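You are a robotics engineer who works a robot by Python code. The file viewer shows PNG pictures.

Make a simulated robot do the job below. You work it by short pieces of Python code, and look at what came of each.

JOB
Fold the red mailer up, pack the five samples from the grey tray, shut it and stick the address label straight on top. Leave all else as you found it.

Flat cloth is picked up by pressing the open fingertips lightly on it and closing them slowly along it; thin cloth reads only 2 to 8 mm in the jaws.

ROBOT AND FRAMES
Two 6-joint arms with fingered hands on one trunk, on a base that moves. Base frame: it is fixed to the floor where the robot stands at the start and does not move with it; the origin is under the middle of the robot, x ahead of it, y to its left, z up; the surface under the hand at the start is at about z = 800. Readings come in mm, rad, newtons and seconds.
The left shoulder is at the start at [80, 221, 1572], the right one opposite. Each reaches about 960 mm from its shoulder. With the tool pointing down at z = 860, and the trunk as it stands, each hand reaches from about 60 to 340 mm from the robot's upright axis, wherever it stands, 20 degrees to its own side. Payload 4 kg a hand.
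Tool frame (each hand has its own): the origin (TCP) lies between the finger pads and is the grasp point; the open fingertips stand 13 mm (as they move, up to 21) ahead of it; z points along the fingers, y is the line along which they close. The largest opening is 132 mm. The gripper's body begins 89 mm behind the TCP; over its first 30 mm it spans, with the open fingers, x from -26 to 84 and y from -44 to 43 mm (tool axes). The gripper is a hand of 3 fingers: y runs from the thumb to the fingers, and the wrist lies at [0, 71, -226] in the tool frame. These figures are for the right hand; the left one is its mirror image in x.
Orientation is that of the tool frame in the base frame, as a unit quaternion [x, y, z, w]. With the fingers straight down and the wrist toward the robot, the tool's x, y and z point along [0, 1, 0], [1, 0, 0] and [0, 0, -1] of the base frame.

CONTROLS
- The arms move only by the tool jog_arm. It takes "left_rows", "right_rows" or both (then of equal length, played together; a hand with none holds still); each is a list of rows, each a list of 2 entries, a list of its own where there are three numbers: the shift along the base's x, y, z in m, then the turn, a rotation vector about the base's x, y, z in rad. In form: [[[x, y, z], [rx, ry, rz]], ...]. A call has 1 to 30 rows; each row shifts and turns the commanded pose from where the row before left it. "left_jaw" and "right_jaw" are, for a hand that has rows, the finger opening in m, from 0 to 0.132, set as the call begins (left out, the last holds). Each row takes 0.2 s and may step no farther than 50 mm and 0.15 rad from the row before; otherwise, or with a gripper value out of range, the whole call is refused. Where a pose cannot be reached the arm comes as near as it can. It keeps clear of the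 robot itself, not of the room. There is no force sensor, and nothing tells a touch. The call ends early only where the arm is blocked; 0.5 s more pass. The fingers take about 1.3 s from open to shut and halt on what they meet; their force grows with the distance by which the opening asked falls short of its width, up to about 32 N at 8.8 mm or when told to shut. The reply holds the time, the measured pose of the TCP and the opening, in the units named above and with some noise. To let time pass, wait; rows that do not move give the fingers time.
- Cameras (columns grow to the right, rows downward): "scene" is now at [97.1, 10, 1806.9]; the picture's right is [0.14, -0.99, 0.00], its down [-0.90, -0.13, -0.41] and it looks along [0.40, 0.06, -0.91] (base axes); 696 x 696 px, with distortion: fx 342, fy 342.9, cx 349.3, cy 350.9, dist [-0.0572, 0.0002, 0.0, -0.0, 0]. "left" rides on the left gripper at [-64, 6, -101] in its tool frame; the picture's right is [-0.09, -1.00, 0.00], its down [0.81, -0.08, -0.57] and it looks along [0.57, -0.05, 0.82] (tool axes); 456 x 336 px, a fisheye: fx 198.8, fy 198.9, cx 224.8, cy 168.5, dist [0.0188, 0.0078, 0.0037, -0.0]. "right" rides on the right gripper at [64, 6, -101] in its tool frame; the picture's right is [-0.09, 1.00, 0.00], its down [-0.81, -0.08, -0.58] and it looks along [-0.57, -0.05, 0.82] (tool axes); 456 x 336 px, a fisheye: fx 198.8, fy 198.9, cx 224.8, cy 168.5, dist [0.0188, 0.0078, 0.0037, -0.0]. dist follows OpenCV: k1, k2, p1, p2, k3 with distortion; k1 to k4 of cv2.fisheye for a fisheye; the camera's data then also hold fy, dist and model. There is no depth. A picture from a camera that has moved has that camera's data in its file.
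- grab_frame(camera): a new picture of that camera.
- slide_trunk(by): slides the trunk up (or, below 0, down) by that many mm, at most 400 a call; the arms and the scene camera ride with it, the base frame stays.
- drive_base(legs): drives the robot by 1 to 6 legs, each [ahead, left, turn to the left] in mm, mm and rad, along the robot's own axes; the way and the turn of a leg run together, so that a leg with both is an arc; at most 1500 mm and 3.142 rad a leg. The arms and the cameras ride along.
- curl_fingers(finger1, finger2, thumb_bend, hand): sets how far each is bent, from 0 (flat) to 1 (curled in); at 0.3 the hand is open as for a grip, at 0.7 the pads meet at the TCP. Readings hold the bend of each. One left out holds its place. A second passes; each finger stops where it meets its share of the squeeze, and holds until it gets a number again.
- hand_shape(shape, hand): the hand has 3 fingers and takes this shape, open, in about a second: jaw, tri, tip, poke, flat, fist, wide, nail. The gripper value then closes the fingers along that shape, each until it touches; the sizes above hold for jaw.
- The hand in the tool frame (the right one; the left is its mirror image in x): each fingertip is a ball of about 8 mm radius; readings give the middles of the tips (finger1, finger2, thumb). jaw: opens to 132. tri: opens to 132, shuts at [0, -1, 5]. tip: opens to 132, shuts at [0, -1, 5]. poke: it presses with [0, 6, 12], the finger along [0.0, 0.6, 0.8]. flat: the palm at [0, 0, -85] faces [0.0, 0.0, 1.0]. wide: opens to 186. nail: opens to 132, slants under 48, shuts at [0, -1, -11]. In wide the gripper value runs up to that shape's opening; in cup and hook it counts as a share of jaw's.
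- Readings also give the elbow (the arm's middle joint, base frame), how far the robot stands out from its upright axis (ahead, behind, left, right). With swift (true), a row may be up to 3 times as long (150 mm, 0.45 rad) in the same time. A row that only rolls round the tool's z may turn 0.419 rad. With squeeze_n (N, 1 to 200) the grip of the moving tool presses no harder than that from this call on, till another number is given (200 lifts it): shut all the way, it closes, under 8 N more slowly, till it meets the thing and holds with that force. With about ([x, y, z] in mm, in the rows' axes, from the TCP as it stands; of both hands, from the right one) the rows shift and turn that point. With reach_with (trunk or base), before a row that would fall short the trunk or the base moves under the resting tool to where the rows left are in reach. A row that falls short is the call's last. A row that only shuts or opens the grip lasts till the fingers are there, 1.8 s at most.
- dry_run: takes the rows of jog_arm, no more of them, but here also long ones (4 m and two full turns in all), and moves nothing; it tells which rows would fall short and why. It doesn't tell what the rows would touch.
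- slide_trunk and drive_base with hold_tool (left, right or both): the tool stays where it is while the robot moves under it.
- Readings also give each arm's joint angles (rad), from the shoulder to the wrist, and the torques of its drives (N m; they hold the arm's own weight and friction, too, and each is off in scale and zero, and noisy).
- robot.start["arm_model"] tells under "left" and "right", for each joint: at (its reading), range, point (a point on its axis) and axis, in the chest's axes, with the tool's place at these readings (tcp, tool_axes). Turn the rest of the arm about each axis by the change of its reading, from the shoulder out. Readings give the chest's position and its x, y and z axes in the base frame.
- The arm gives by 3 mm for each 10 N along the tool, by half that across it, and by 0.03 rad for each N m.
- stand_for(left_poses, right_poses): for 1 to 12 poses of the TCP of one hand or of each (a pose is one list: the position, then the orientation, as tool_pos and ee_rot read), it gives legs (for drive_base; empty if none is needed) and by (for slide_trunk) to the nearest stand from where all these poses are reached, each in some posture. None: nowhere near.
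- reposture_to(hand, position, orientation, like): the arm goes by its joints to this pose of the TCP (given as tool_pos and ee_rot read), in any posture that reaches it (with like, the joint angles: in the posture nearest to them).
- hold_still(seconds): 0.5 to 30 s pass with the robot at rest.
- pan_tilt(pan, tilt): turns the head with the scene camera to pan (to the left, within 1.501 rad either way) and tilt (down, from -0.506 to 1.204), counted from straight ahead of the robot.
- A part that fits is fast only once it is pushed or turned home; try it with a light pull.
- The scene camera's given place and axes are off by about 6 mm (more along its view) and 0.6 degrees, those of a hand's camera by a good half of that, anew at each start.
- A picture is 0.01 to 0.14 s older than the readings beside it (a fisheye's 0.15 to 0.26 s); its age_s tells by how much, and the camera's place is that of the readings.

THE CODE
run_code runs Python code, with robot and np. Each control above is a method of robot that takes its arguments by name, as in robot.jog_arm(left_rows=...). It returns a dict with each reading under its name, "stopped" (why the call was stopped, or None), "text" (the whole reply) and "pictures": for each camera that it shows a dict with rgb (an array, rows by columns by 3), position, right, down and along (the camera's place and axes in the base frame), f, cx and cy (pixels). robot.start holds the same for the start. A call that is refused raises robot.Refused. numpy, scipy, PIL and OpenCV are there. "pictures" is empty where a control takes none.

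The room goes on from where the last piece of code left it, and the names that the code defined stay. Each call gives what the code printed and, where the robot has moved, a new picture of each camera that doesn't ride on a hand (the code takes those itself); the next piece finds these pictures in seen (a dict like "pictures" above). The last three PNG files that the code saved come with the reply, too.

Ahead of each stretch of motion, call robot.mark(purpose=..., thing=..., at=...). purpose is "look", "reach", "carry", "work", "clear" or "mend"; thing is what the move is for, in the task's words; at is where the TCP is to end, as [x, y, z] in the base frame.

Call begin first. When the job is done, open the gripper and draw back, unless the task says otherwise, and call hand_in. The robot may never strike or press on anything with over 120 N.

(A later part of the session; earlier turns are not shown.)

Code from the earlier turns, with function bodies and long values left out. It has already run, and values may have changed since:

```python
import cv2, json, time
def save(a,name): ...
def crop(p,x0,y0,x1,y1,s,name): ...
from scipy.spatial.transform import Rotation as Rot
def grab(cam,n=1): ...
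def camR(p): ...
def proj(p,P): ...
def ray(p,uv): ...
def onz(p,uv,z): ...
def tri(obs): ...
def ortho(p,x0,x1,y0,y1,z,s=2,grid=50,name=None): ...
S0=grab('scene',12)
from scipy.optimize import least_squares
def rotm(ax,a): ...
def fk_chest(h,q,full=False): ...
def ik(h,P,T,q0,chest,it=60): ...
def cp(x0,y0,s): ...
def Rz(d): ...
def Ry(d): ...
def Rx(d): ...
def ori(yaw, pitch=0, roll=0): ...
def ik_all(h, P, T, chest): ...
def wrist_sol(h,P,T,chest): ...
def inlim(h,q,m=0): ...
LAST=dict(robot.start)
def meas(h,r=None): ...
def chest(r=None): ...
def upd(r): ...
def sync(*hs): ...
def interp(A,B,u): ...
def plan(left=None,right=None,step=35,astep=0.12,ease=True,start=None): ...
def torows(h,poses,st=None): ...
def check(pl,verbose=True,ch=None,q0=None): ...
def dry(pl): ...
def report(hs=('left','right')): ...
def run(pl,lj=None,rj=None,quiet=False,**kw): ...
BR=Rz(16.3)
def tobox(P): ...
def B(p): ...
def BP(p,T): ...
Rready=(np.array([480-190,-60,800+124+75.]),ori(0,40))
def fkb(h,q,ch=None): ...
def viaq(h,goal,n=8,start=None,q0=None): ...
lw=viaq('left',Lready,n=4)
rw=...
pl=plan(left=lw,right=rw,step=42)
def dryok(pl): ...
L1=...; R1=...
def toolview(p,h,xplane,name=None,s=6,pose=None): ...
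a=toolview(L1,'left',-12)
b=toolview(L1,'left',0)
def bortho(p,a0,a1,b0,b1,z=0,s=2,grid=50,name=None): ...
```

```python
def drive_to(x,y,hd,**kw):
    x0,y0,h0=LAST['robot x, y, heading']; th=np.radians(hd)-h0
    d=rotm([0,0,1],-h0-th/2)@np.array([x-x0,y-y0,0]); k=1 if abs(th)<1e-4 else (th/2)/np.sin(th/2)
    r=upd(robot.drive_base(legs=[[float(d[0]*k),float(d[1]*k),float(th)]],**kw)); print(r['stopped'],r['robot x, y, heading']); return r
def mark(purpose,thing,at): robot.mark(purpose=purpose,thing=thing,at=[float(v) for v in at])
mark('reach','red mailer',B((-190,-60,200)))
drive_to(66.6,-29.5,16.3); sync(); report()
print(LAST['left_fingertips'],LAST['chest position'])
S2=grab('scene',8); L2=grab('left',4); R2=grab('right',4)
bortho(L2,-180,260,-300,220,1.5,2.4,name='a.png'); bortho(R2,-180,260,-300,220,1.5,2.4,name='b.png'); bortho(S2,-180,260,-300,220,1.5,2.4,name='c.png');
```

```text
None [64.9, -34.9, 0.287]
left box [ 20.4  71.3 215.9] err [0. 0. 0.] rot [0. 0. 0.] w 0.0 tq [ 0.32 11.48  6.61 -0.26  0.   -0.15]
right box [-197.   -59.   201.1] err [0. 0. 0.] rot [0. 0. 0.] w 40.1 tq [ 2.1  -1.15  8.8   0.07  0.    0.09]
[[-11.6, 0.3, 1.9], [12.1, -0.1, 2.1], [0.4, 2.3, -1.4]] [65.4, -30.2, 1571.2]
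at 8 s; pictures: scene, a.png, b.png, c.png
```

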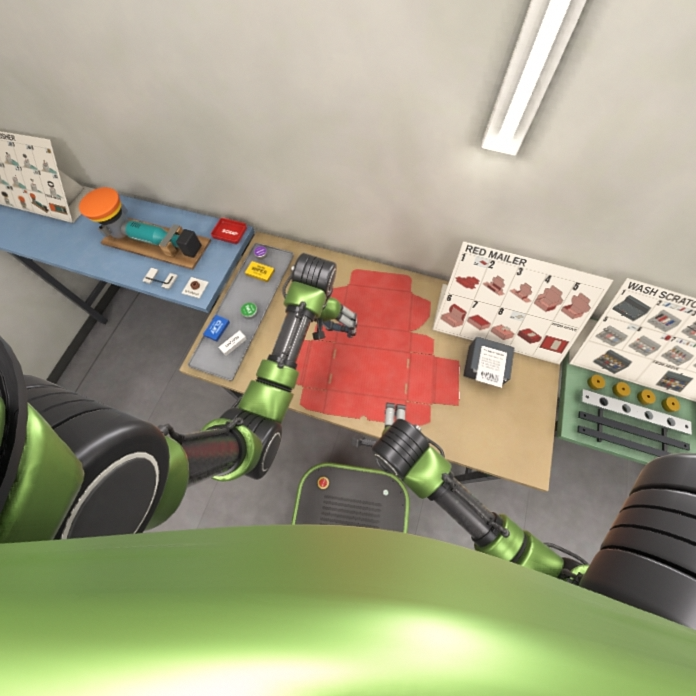

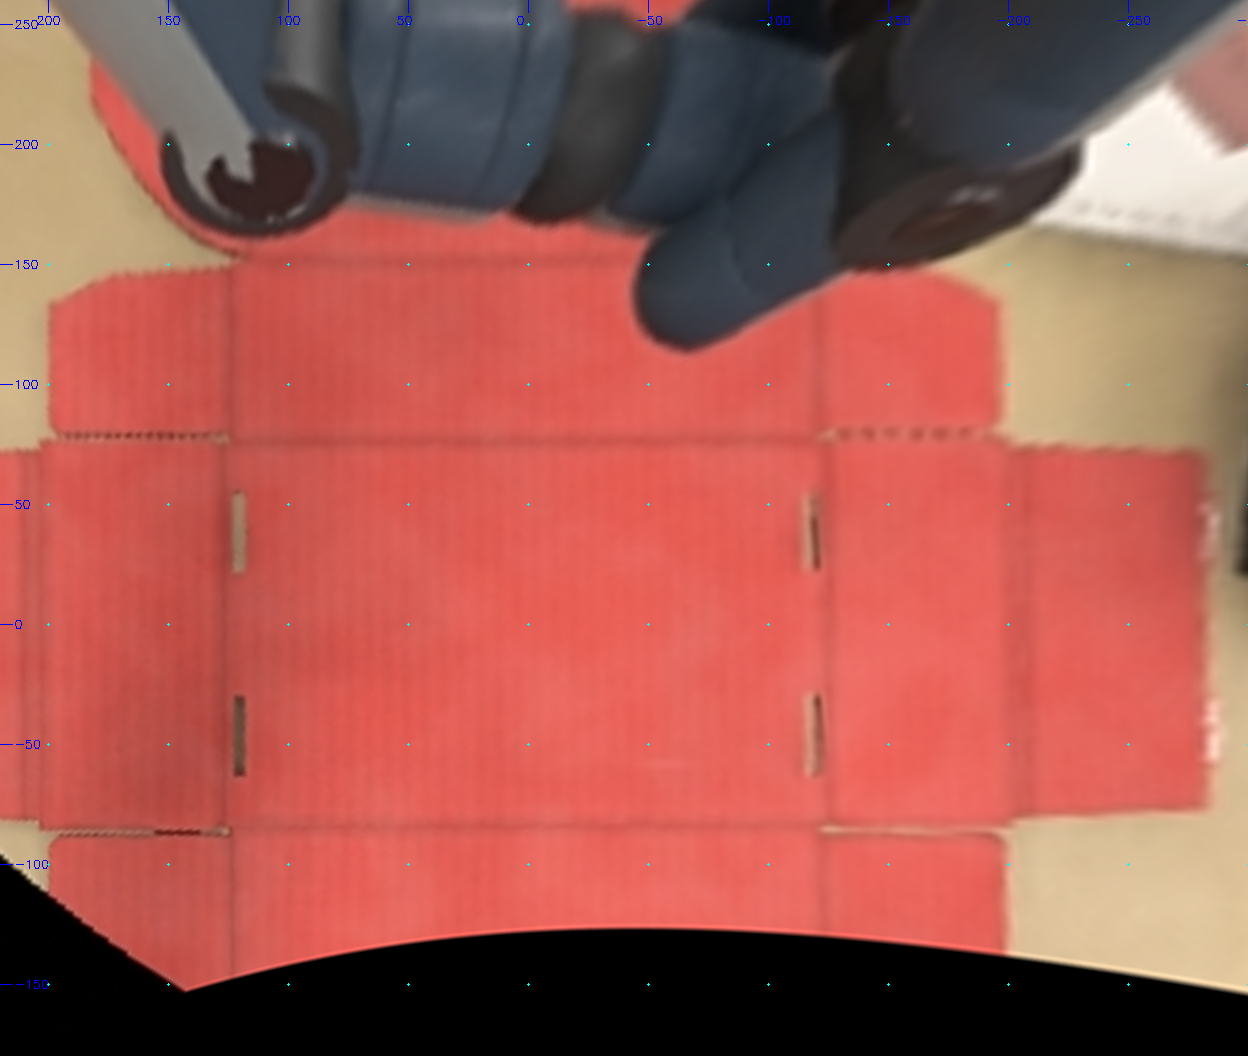

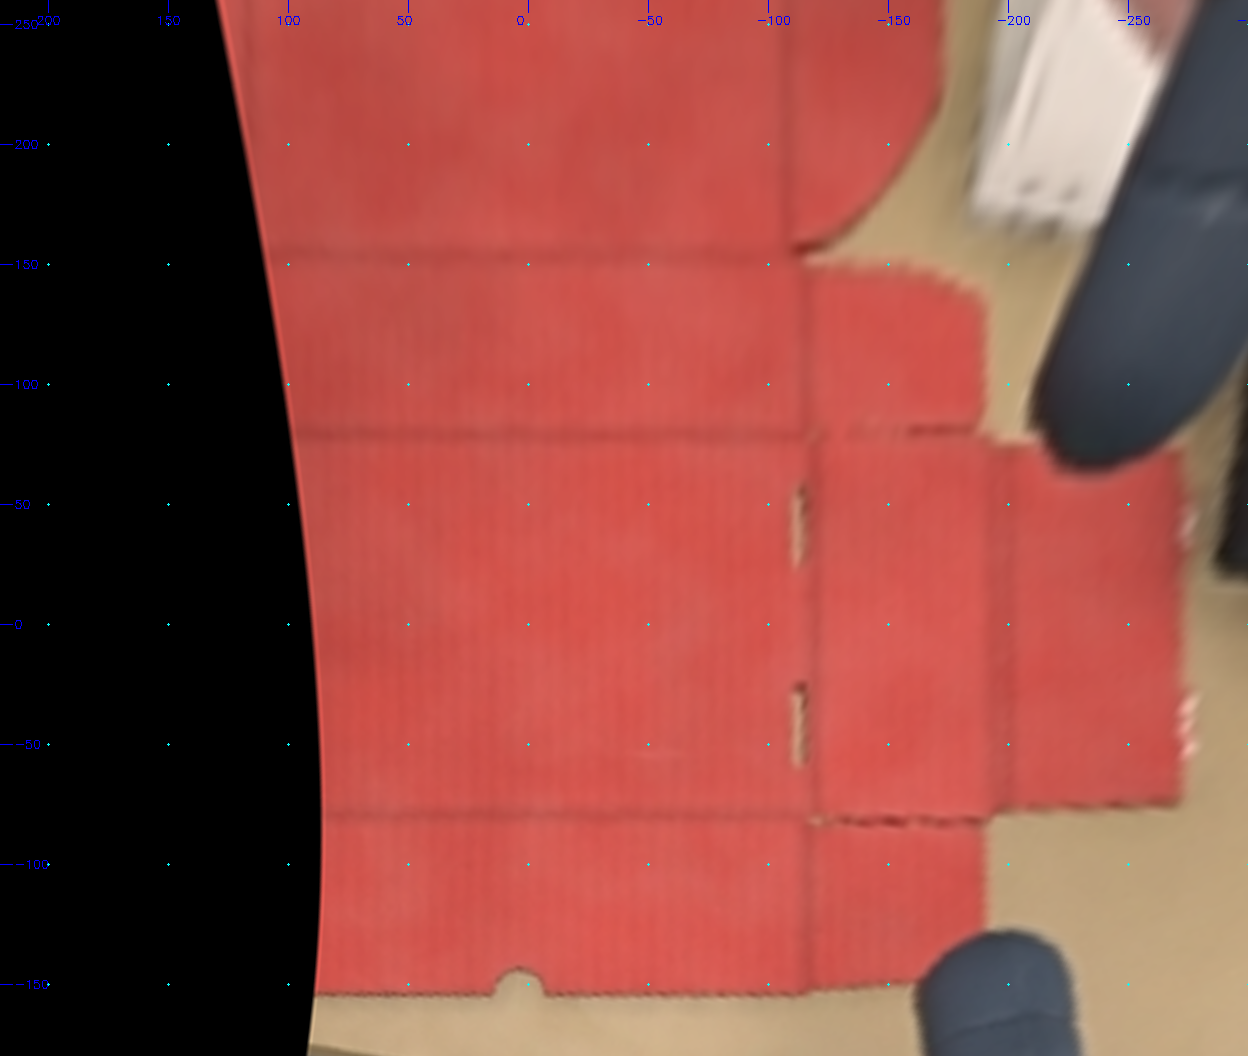

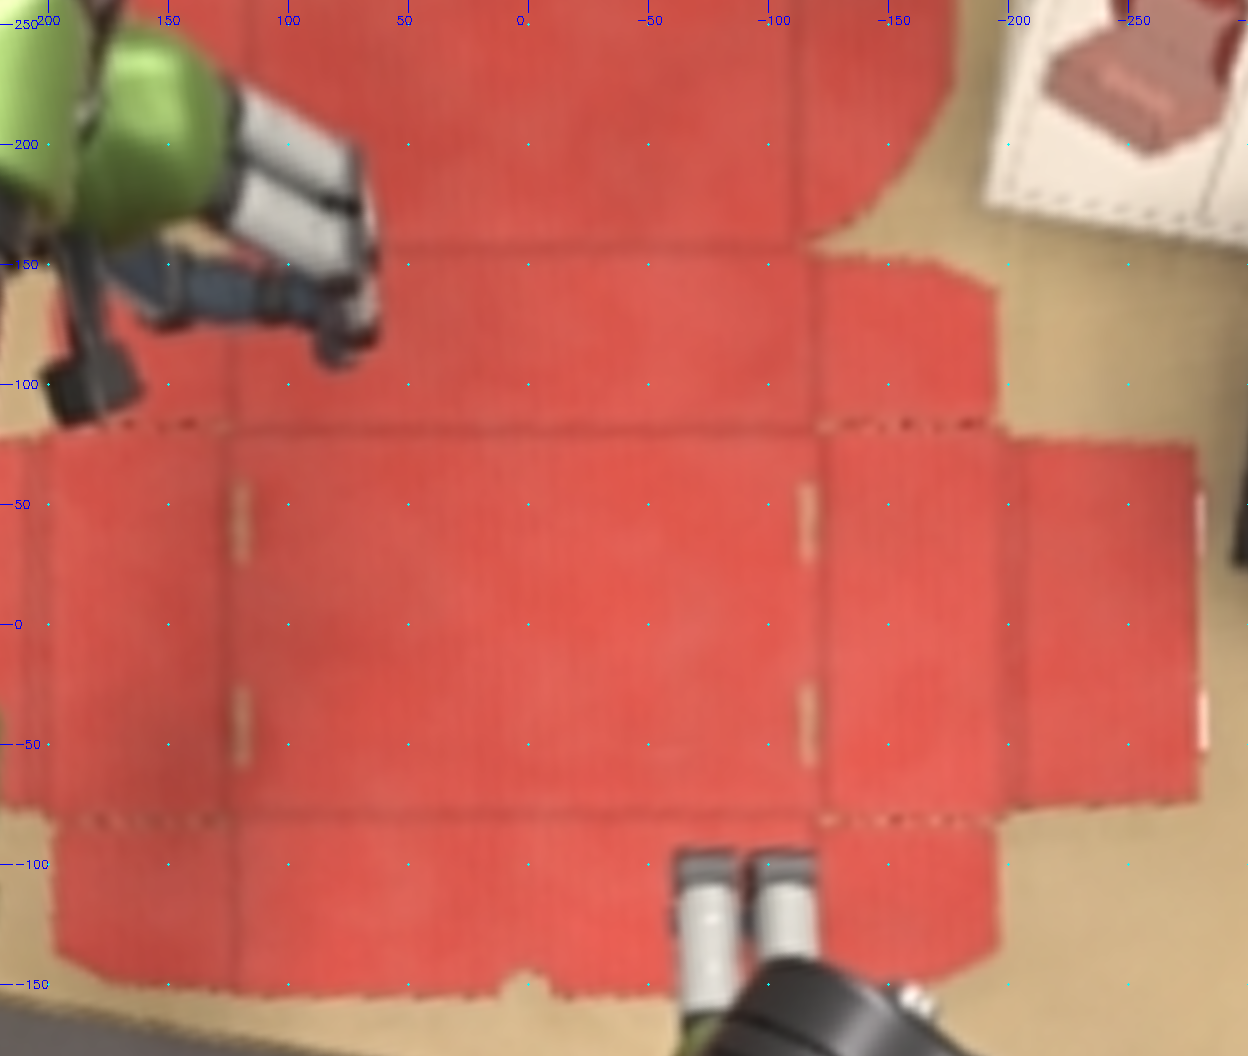

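```python
def tipP(tip,Tb,off):
    # pose (base frame) that puts tool point off at box point tip
    return BP(np.array(tip,float)-Tb@np.array(off,float),Tb)
def tips(h):
    P,T=meas(h); return tobox(np.array(LAST[h+'_fingertips'])@T.T+P)
TL=ori(-90,25); TR=ori(0,8); THn=(0,-29,-11.3)
lw=[tipP((38,66,60),TL,(0,0,2)),tipP((40,65,18),TL,(0,0,2)),tipP((40,65,6),TL,(0,0,2))]
rw=[tipP((-182,-60,70),ori(0,16),THn),tipP((-174,-60,28),TR,THn),tipP((-173,-60,16),TR,THn)]
pl=plan(left=lw,right=rw,step=[40,22,6])
if check(pl) and dryok(pl):
    mark('reach','red mailer',lw[-1][0]); run(pl)
    print(tips('left'),tips('right'),LAST['left_fingertips'])
    R3=grab('right',4); L3=grab('left',4)
    crop(R3,0,0,456,336,3,'a.png'); crop(L3,0,0,456,336,3,'b.png')
```

```text
left 10 rows; q end [-0.27  0.4   0.65 -0.28 -1.15 -1.18] min [-0.27  0.15  0.65 -0.28 -1.75 -1.4 ] max [-0.19  0.4   1.59 -0.1  -1.15 -1.18] maxdq 0.17  
right 10 rows; q end [-0.49 -0.01  1.23  0.26 -1.72  0.47] min [-0.88 -0.46  1.23  0.04 -1.77  0.47] max [-0.49 -0.01  2.11  0.26 -1.68  0.89] maxdq 0.16  
left box [39.6 65.2 12.5] err [-0.4 -0.6  4.7] rot [-0.4 -0.  -0.2] w 0.0 tq [ 1.9  10.18  3.08 -1.17  0.7   0.52]
right box [-143.7  -60.4    7.8] err [-1.  -0.4 -1. ] rot [-0.3 -0.1  0.1] w 40.1 tq [ 0.34  9.59  7.22  0.41 -0.33  0.08]
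[[27.39 65.08 11.69]
 [51.49 65.14 11.96]
 [39.89 62.52 14.77]] [[-117.57  -48.15   22.47]
 [-117.84  -71.85   22.13]
 [-173.94  -60.03   15.03]] [[-12.2, -0.2, 0.8], [11.9, -0.2, 0.5], [0.3, 3.4, -0.9]]
at 11 s; pictures: scene, a.png, b.png
```

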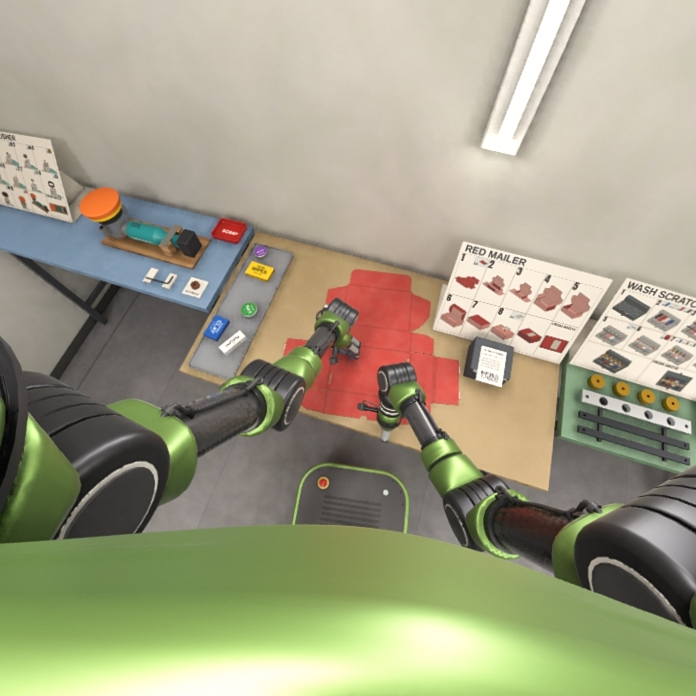

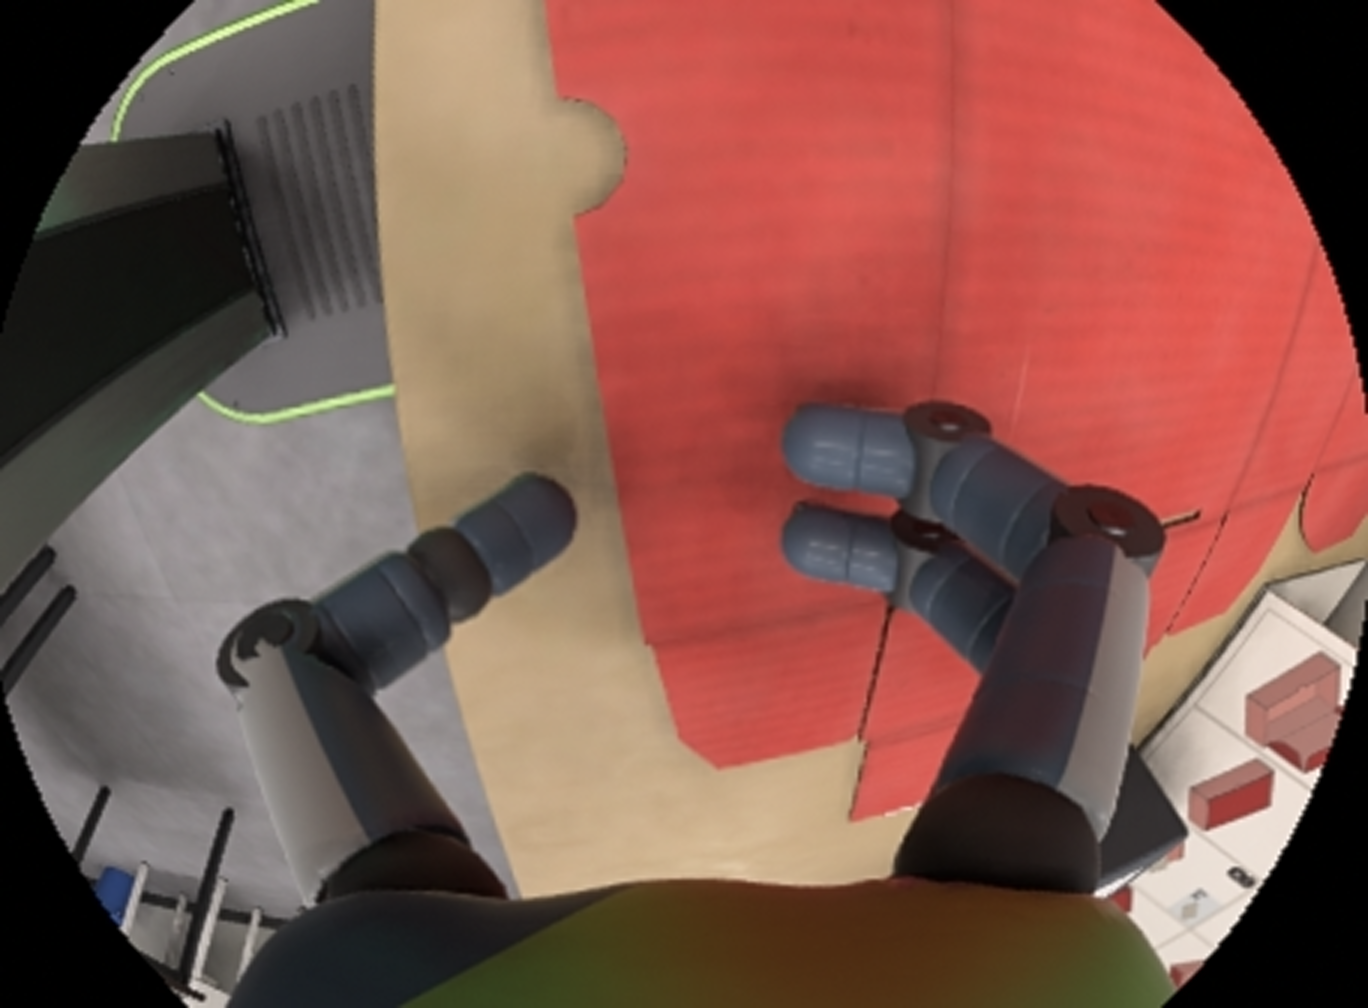

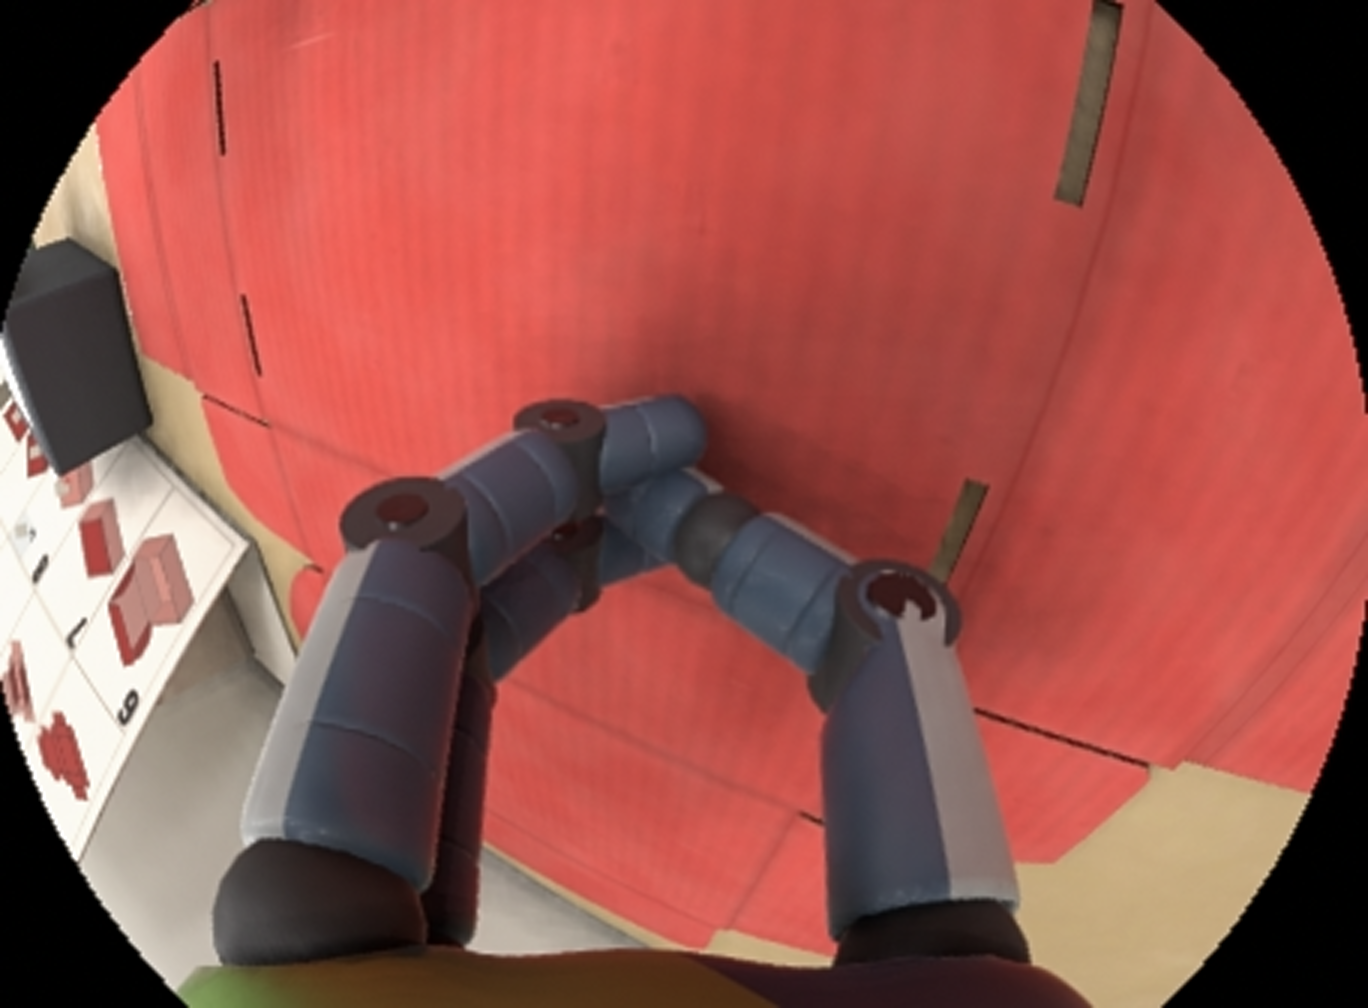

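```python
pl=plan(right=[tipP((-170,-60,9),TR,THn)],step=4)
mark('reach','front wall of the mailer',pl['right'][-1][0]); run(pl)
print(tips('right'),LAST['right_fingertips'])
R4=grab('right',4); crop(R4,120,100,300,240,7,'a.png')
```

```text
right box [-140.1  -59.5    1.6] err [-0.4  0.5 -0.2] rot [-0.2  0.2  0.3] w 40.4 tq [1.65 9.84 6.66 0.09 0.24 0.05]
[[-113.94  -47.18   16.19]
 [-114.15  -70.88   15.8 ]
 [-170.31  -59.21    8.95]] [[12.1, 28.0, -10.9], [-11.6, 27.6, -10.5], [0.4, -28.9, -11.4]]
at 12 s; pictures: scene, a.png
```

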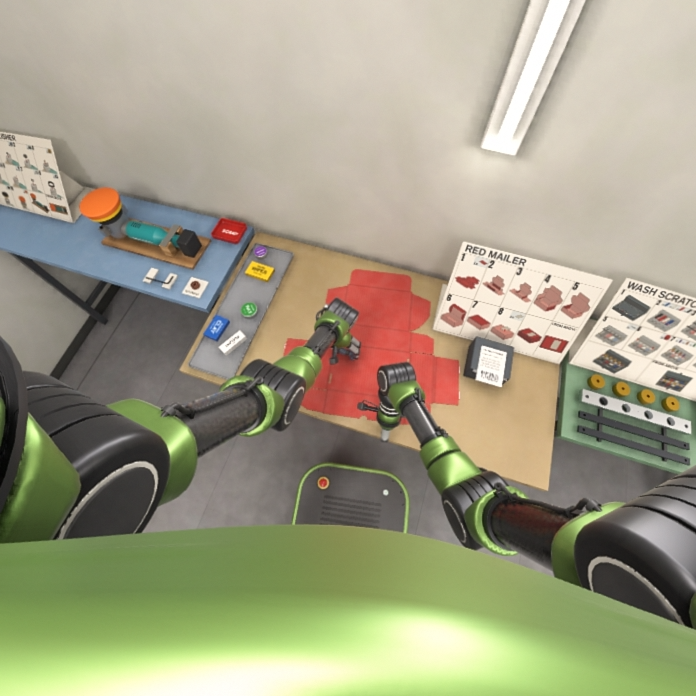

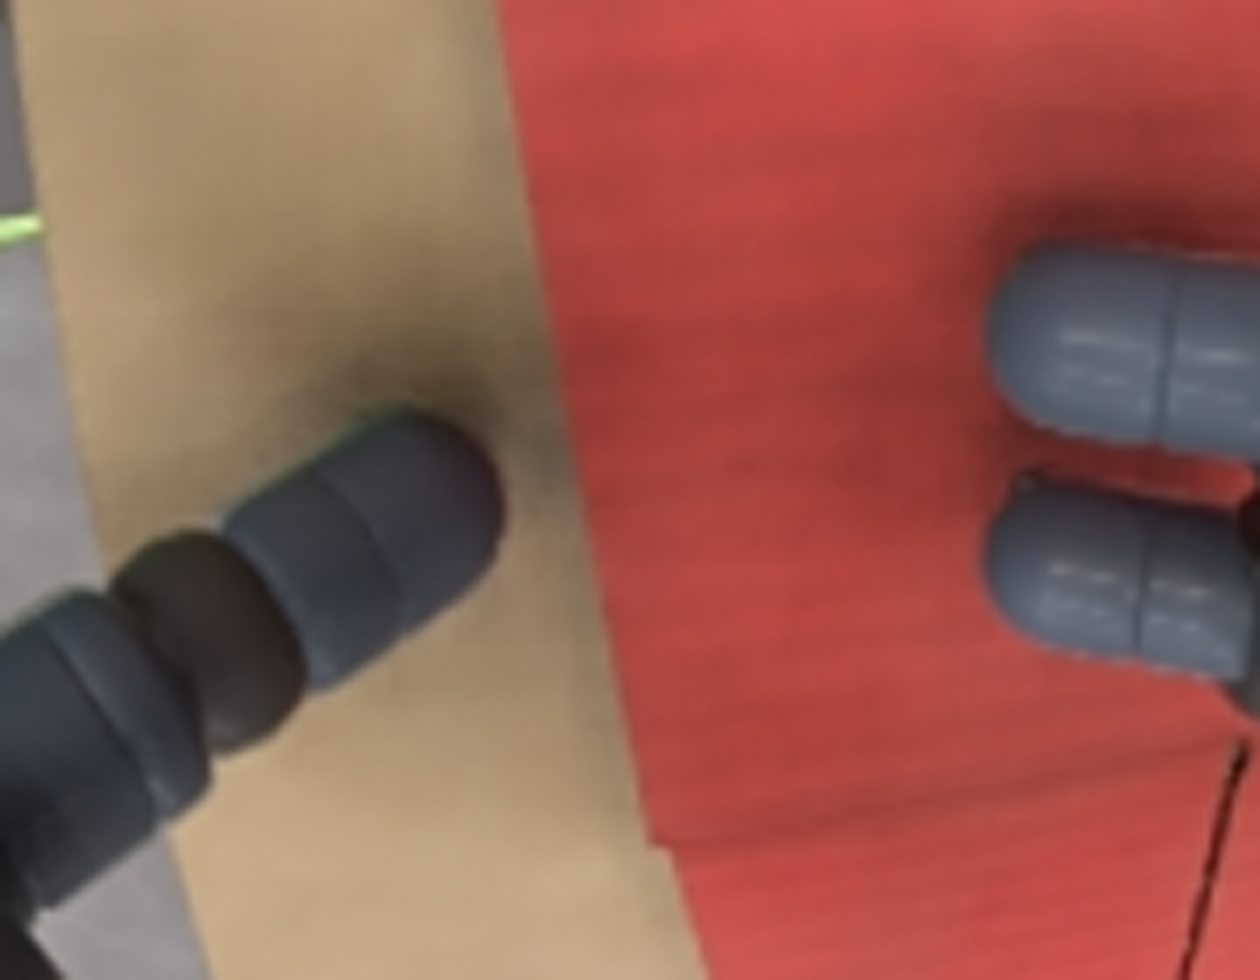

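```python
pl=plan(right=[tipP((-168,-60,6.5),TR,THn)],step=4)
run(pl)
print(tips('right'),LAST['right_fingertips'])
```

```text
right box [-138.9  -60.4    1.8] err [-1.2 -0.4  2.5] rot [-0.1  0.3  0.2] w 41.0 tq [ 3.1   9.51  6.06 -0.53  0.66  0.15]
[[-112.7   -48.19   16.32]
 [-112.95  -71.9    15.92]
 [-168.88  -60.03   10.48]] [[12.1, 28.0, -10.9], [-11.6, 27.6, -10.5], [0.5, -28.5, -12.6]]
at 13 s; pictures: scene
```

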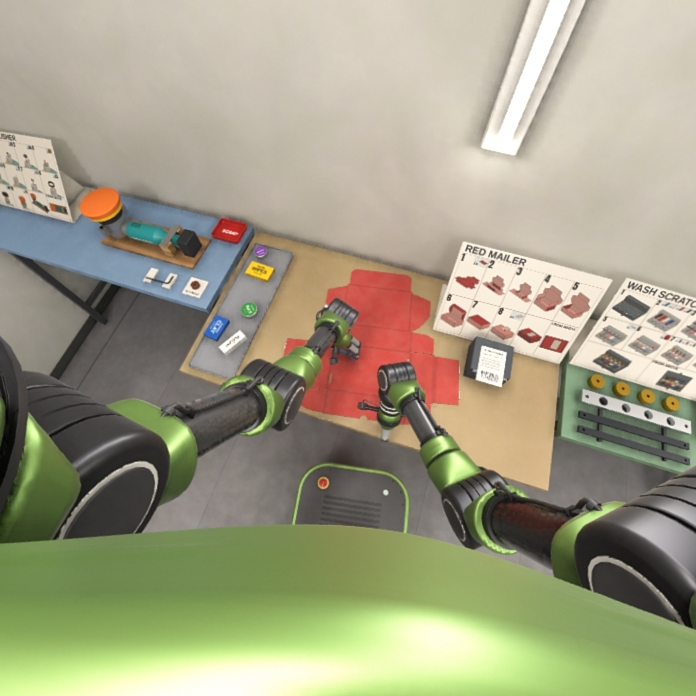

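```python
pl=plan(right=[tipP((-165,-60,8.0),TR,THn),tipP((-153,-60,8.0),TR,THn)],step=4)
mark('work','front wall of the mailer',pl['right'][-1][0]); run(pl)
print(tips('right'),LAST['right_fingertips'])
R5=grab('right',4); crop(R5,0,0,456,336,3,'a.png')
```

```text
right box [-126.7  -60.6    2.4] err [-4.  -0.6  1.6] rot [-0.2  0.6  0.3] w 41.0 tq [ 2.83 13.75  7.42 -0.64  1.8  -0.06]
[[-100.41  -48.28   16.79]
 [-100.62  -71.99   16.42]
 [-158.96  -60.73    9.28]] [[12.1, 28.0, -10.9], [-11.6, 27.6, -10.5], [0.0, -31.1, -11.0]]
at 14 s; pictures: scene, a.png
```

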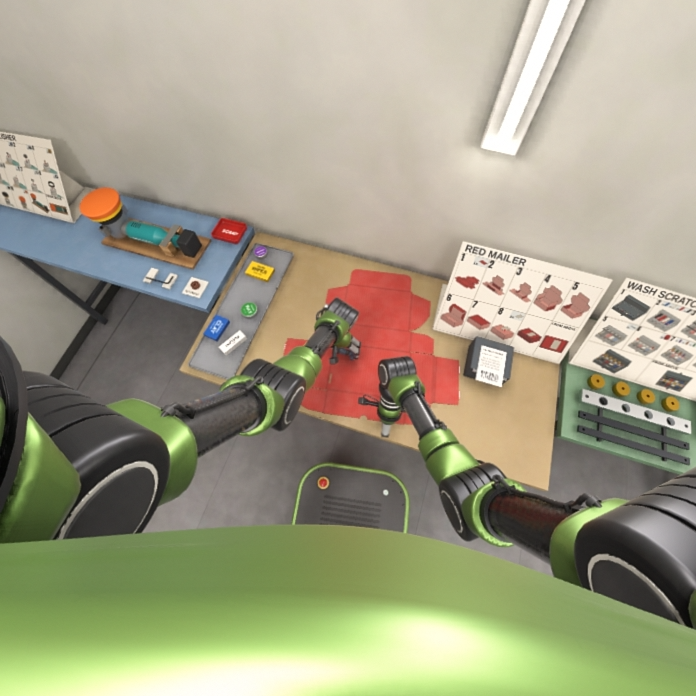

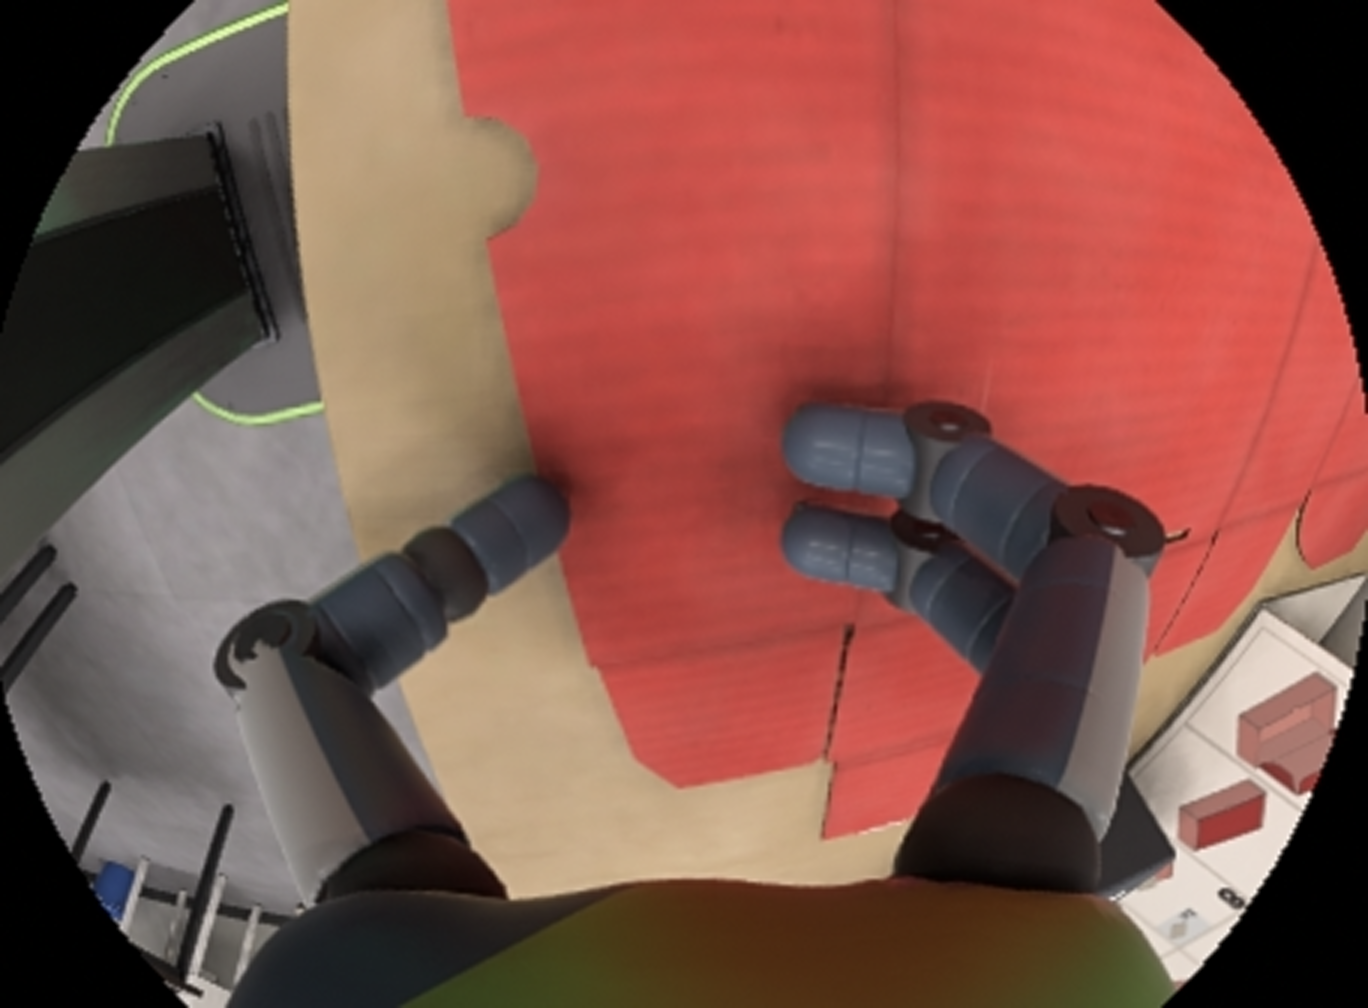

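```python
pl=plan(right=[tipP((-152,-60,22),TR,THn)],step=5)
run(pl)
print(tips('right'),LAST['right_fingertips'])
R6=grab('right',4); crop(R6,0,0,456,336,3,'a.png')
save(np.hstack([bortho(p,-190,-60,-140,40,3,3) for p in (R4,R5,R6)]),'b.png')
```

```text
right box [-121.5  -60.1   13.2] err [ 0.3 -0.1 -1.6] rot [-0.3  0.   0.3] w 39.7 tq [ 0.75 10.04  7.97  0.23 -0.31  0.09]
[[ -95.31  -47.8    27.81]
 [ -95.52  -71.5    27.5 ]
 [-150.87  -59.74   20.59]] [[12.1, 28.0, -10.9], [-11.6, 27.6, -10.5], [0.5, -28.1, -11.4]]
at 15 s; pictures: scene, a.png, b.png
```

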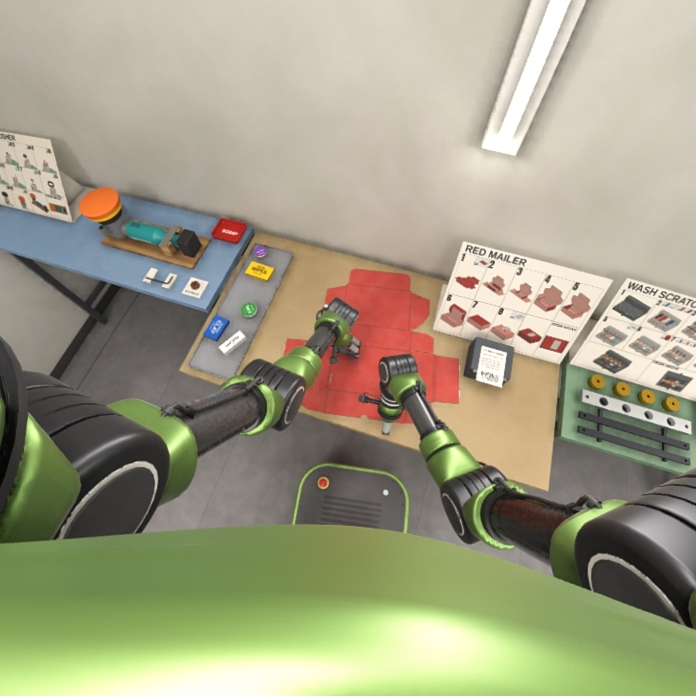

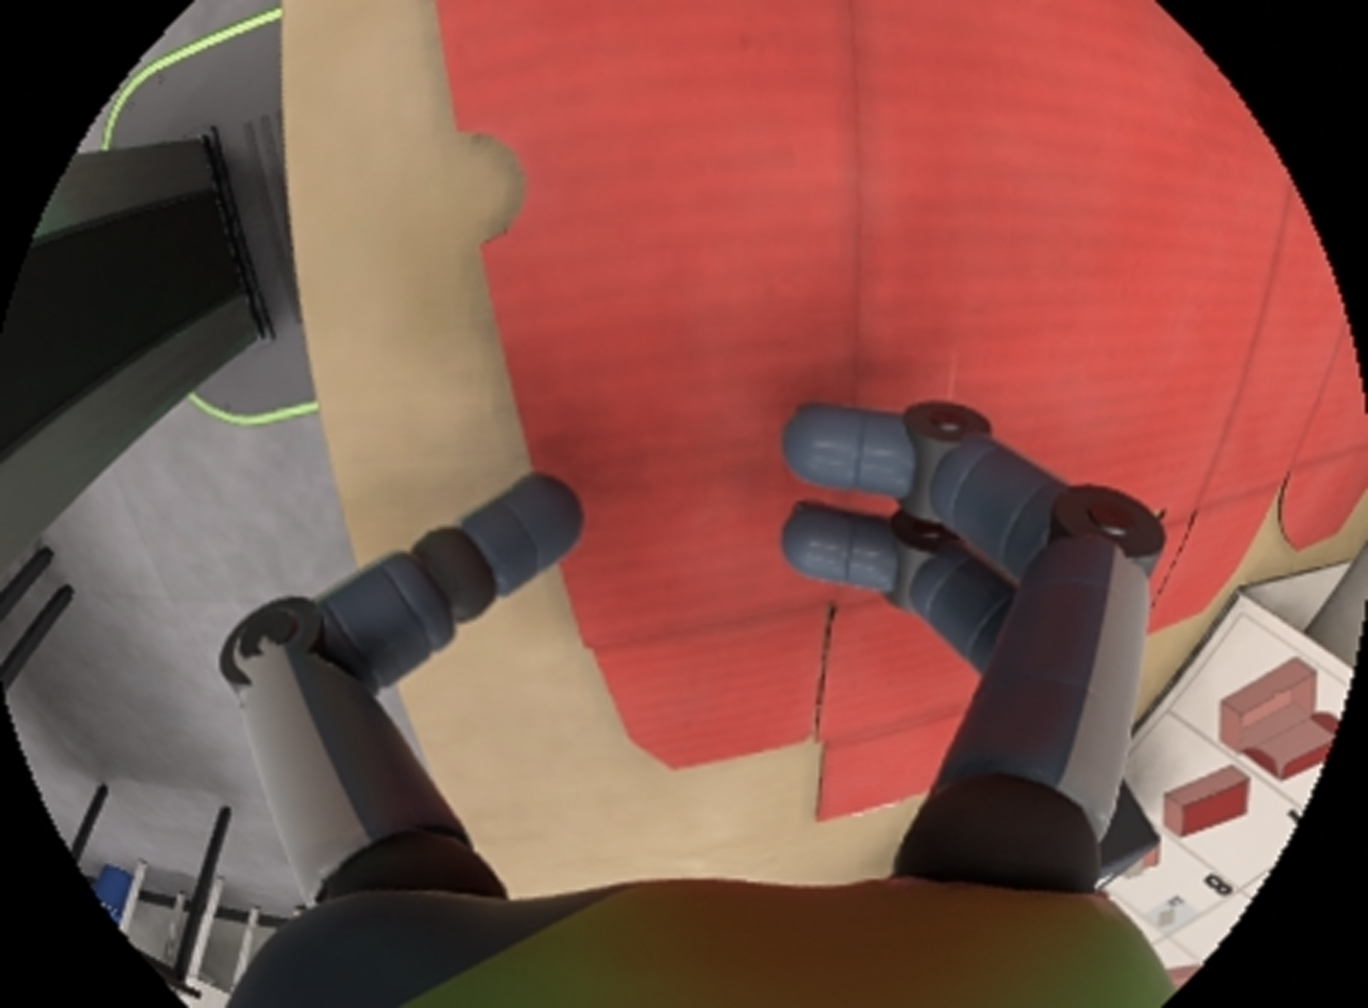

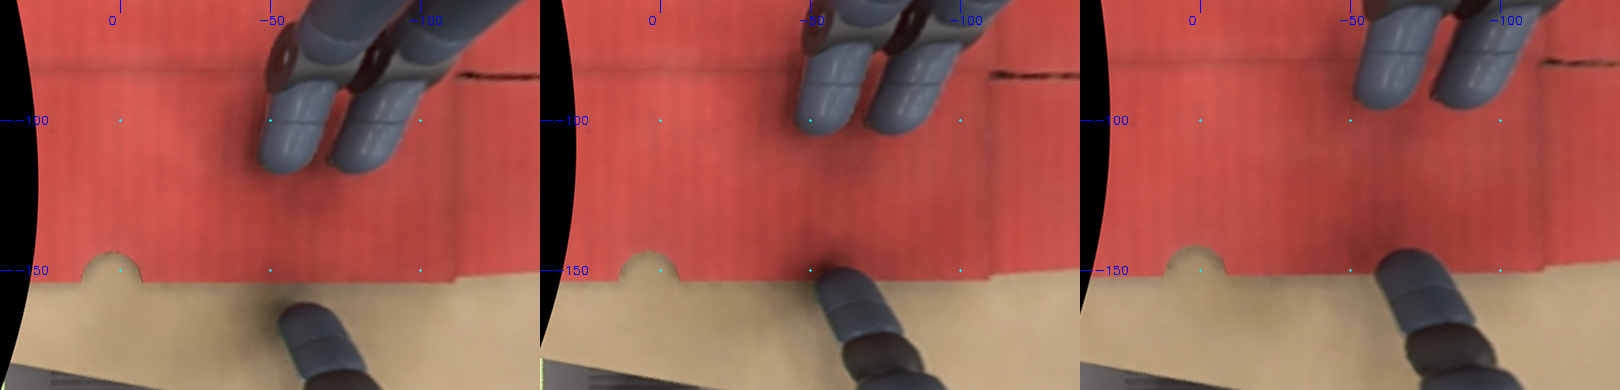

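```python
def o2px(p,c,r,a1,b1,s,z): return proj(p,B((a1-r/s,b1-c/s,z)))
obs=[]
def addo(p,cam,a1,b1,s,z,d):
    for k,(c,r) in d.items(): obs.append((cam,p,k,o2px(p,c,r,a1,b1,s,z)))
addo(L2,'left',260,220,2.4,1.5,dict(LB=(239,532),LF=(239,735),RB=(812,531),RF=(814,734),RiF=(1208,453),RiN=(1210,806)))
addo(R2,'right',260,220,2.4,1.5,dict(RB=(799,524),RF=(799,725),N=(519,994),RiN=(1182,803),WR=(808,994)))
addo(S2,'scene',260,220,2.4,1.5,dict(LB=(241,523),LF=(242,726),RB=(807,521),RF=(809,724),RiF=(1197,444),RiN=(1199,799),N=(524,995)))
addo(L1,'left',260,220,2.6,1.5,dict(LB=(257,577),LF=(257,795),RB=(875,575),RF=(876,795),N=(567,1089),RiN=(1300,873),WR=(887,1087)))
addo(R4,'right',-60,40,3,3,dict(N=(112,283),WR=(455,283)))
f3=cp(0,0,3)
for k,v in dict(LF=(1088,101),RF=(219,108),RB=(251,335)).items(): obs.append(('left',L3,k,np.array(f3(*v))))
for k,v in dict(RF=(747,166),RB=(821,129),RiN=(770,383),WR=(622,248)).items(): obs.append(('right',R1,k,np.array(f3(*v))))
obs.append(('right',R3,'RiN',np.array(f3(850,822))))
f22=lambda c,r: proj(S0,np.array([930-r/2.2,440-c/2.2,800]))
for k,v in dict(LB=(457,872),LF=(511,1051),RB=(958,721),RF=(1010,904),RiF=(1280,550),RiN=(1371,868)).items(): obs.append(('scene',S0,k,f22(*v)))
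names=sorted({o[2] for o in obs}); cams=['left','right','scene']
def corr(p,x):
    q=dict(p); R=camR(p); q['position']=p['position']+x[:3]@R
    R2_=Rot.from_rotvec(np.radians(x[3:])).as_matrix()@R; q['right'],q['down'],q['along']=R2_; return q
x0=np.r_[np.zeros(18),3,np.concatenate([tobox(onz(o[1],o[3],803))[:2] for o in [next(o for o in obs if o[2]==n) for n in names]])]
def res(x):
    r=[]
    for cam,p,k,uv in obs:
        i=cams.index(cam); j=names.index(k)
        r+=list((proj(corr(p,x[6*i:6*i+6]),B((x[19+2*j],x[20+2*j],x[18])))-uv)/(0.3 if cam=='scene' else 0.5))
    for i,cam in enumerate(cams):
        s=1 if cam=='scene' else .55
        r+=list(x[6*i:6*i+3]/(np.array([3.5,3.5,5])*s))+list(x[6*i+3:6*i+6]/(.35*s))
    r.append((x[18]-3.3)/0.7); return np.array(r)
so=least_squares(res,x0); x=so.x
CAL={c:x[6*i:6*i+6] for i,c in enumerate(cams)}; print(CAL,x[18]); print({n:x[19+2*j:21+2*j] for j,n in enumerate(names)}); print(np.abs(so.fun).max(),np.sqrt(np.mean(so.fun**2)))
def G(cam,n=4): return corr(grab(cam,n),CAL[cam])
r6=corr(R6,CAL['right']); 
print('table edge',tobox(onz(r6,np.array([f3(281,20),f3(293,250),f3(320,410),f3(405,720)]),801.5)))
s=G('scene',6); bortho(s,-260,420,-320,420,2,1.7,name='a.png');
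```

```text
{'left': array([ 0.21, -0.98, -0.7 ,  0.64, -0.01, -0.44]), 'right': array([-0.03,  2.71, -4.92,  0.12, -0.15,  0.03]), 'scene': array([-0.29, -1.21, -2.08,  0.05,  0.09, -0.05])} 2.630781013752434
{'LB': array([ 41.1 , 122.17]), 'LF': array([-42.81, 122.03]), 'N': array([-155.34,    3.01]), 'RB': array([  42.22, -115.1 ]), 'RF': array([ -42.51, -115.13]), 'RiF': array([  74.66, -277.35]), 'RiN': array([ -73.27, -277.12]), 'WR': array([-154.96, -119.18])}
3.2988041257861154 0.7674332976816421
table edge [[-183.81   43.89    1.5 ]
 [-191.91   -1.18    1.5 ]
 [-197.79  -36.61    1.5 ]
 [-219.5  -147.17    1.5 ]]
at 15 s; pictures: a.png
```

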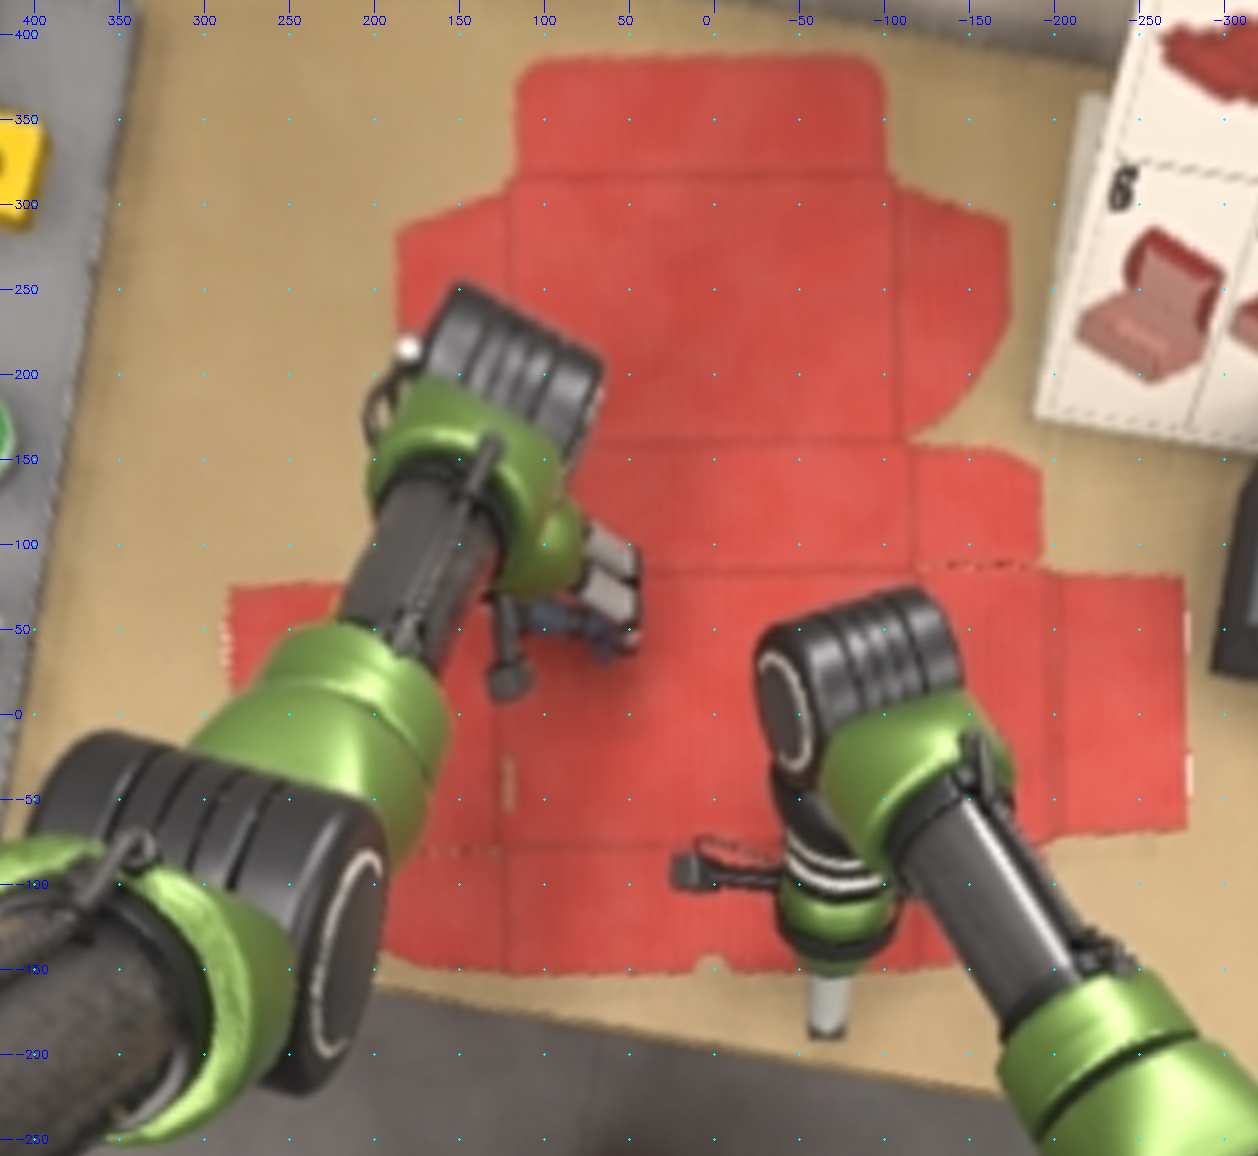

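```python
TR=ori(0,30); NT=(0,0,-11)
rw=[tipP((-100,-50,38),ori(0,20),NT),tipP((-72,-35,24),TR,NT)]
pl=plan(right=rw,step=14)
if check(pl):
    mark('reach','red mailer',rw[-1][0]); run(pl,rj=0)
    print(tips('right'),LAST['right_fingertips'])
    R7=G('right'); crop(R7,0,0,456,336,3,'a.png')
```

```text
right 6 rows; q end [-0.58 -0.01  1.23  0.1  -1.37  0.55] min [-0.58 -0.03  1.22  0.1  -1.7   0.46] max [-0.48  0.02  1.3   0.23 -1.37  0.55] maxdq 0.08  
right box [-66.2 -35.   14.1] err [ 0.3 -0.  -0.4] rot [-0.1 -0.   0.2] w 0.1 tq [ 1.76 10.38  7.68  0.13  0.11  0.08]
[[-66.74 -23.21  25.56]
 [-67.03 -46.    27.02]
 [-79.17 -35.45  20.57]] [[11.8, 5.3, -10.2], [-11.0, 5.7, -11.6], [-0.4, -8.0, -12.1]]
at 17 s; pictures: scene, a.png
```

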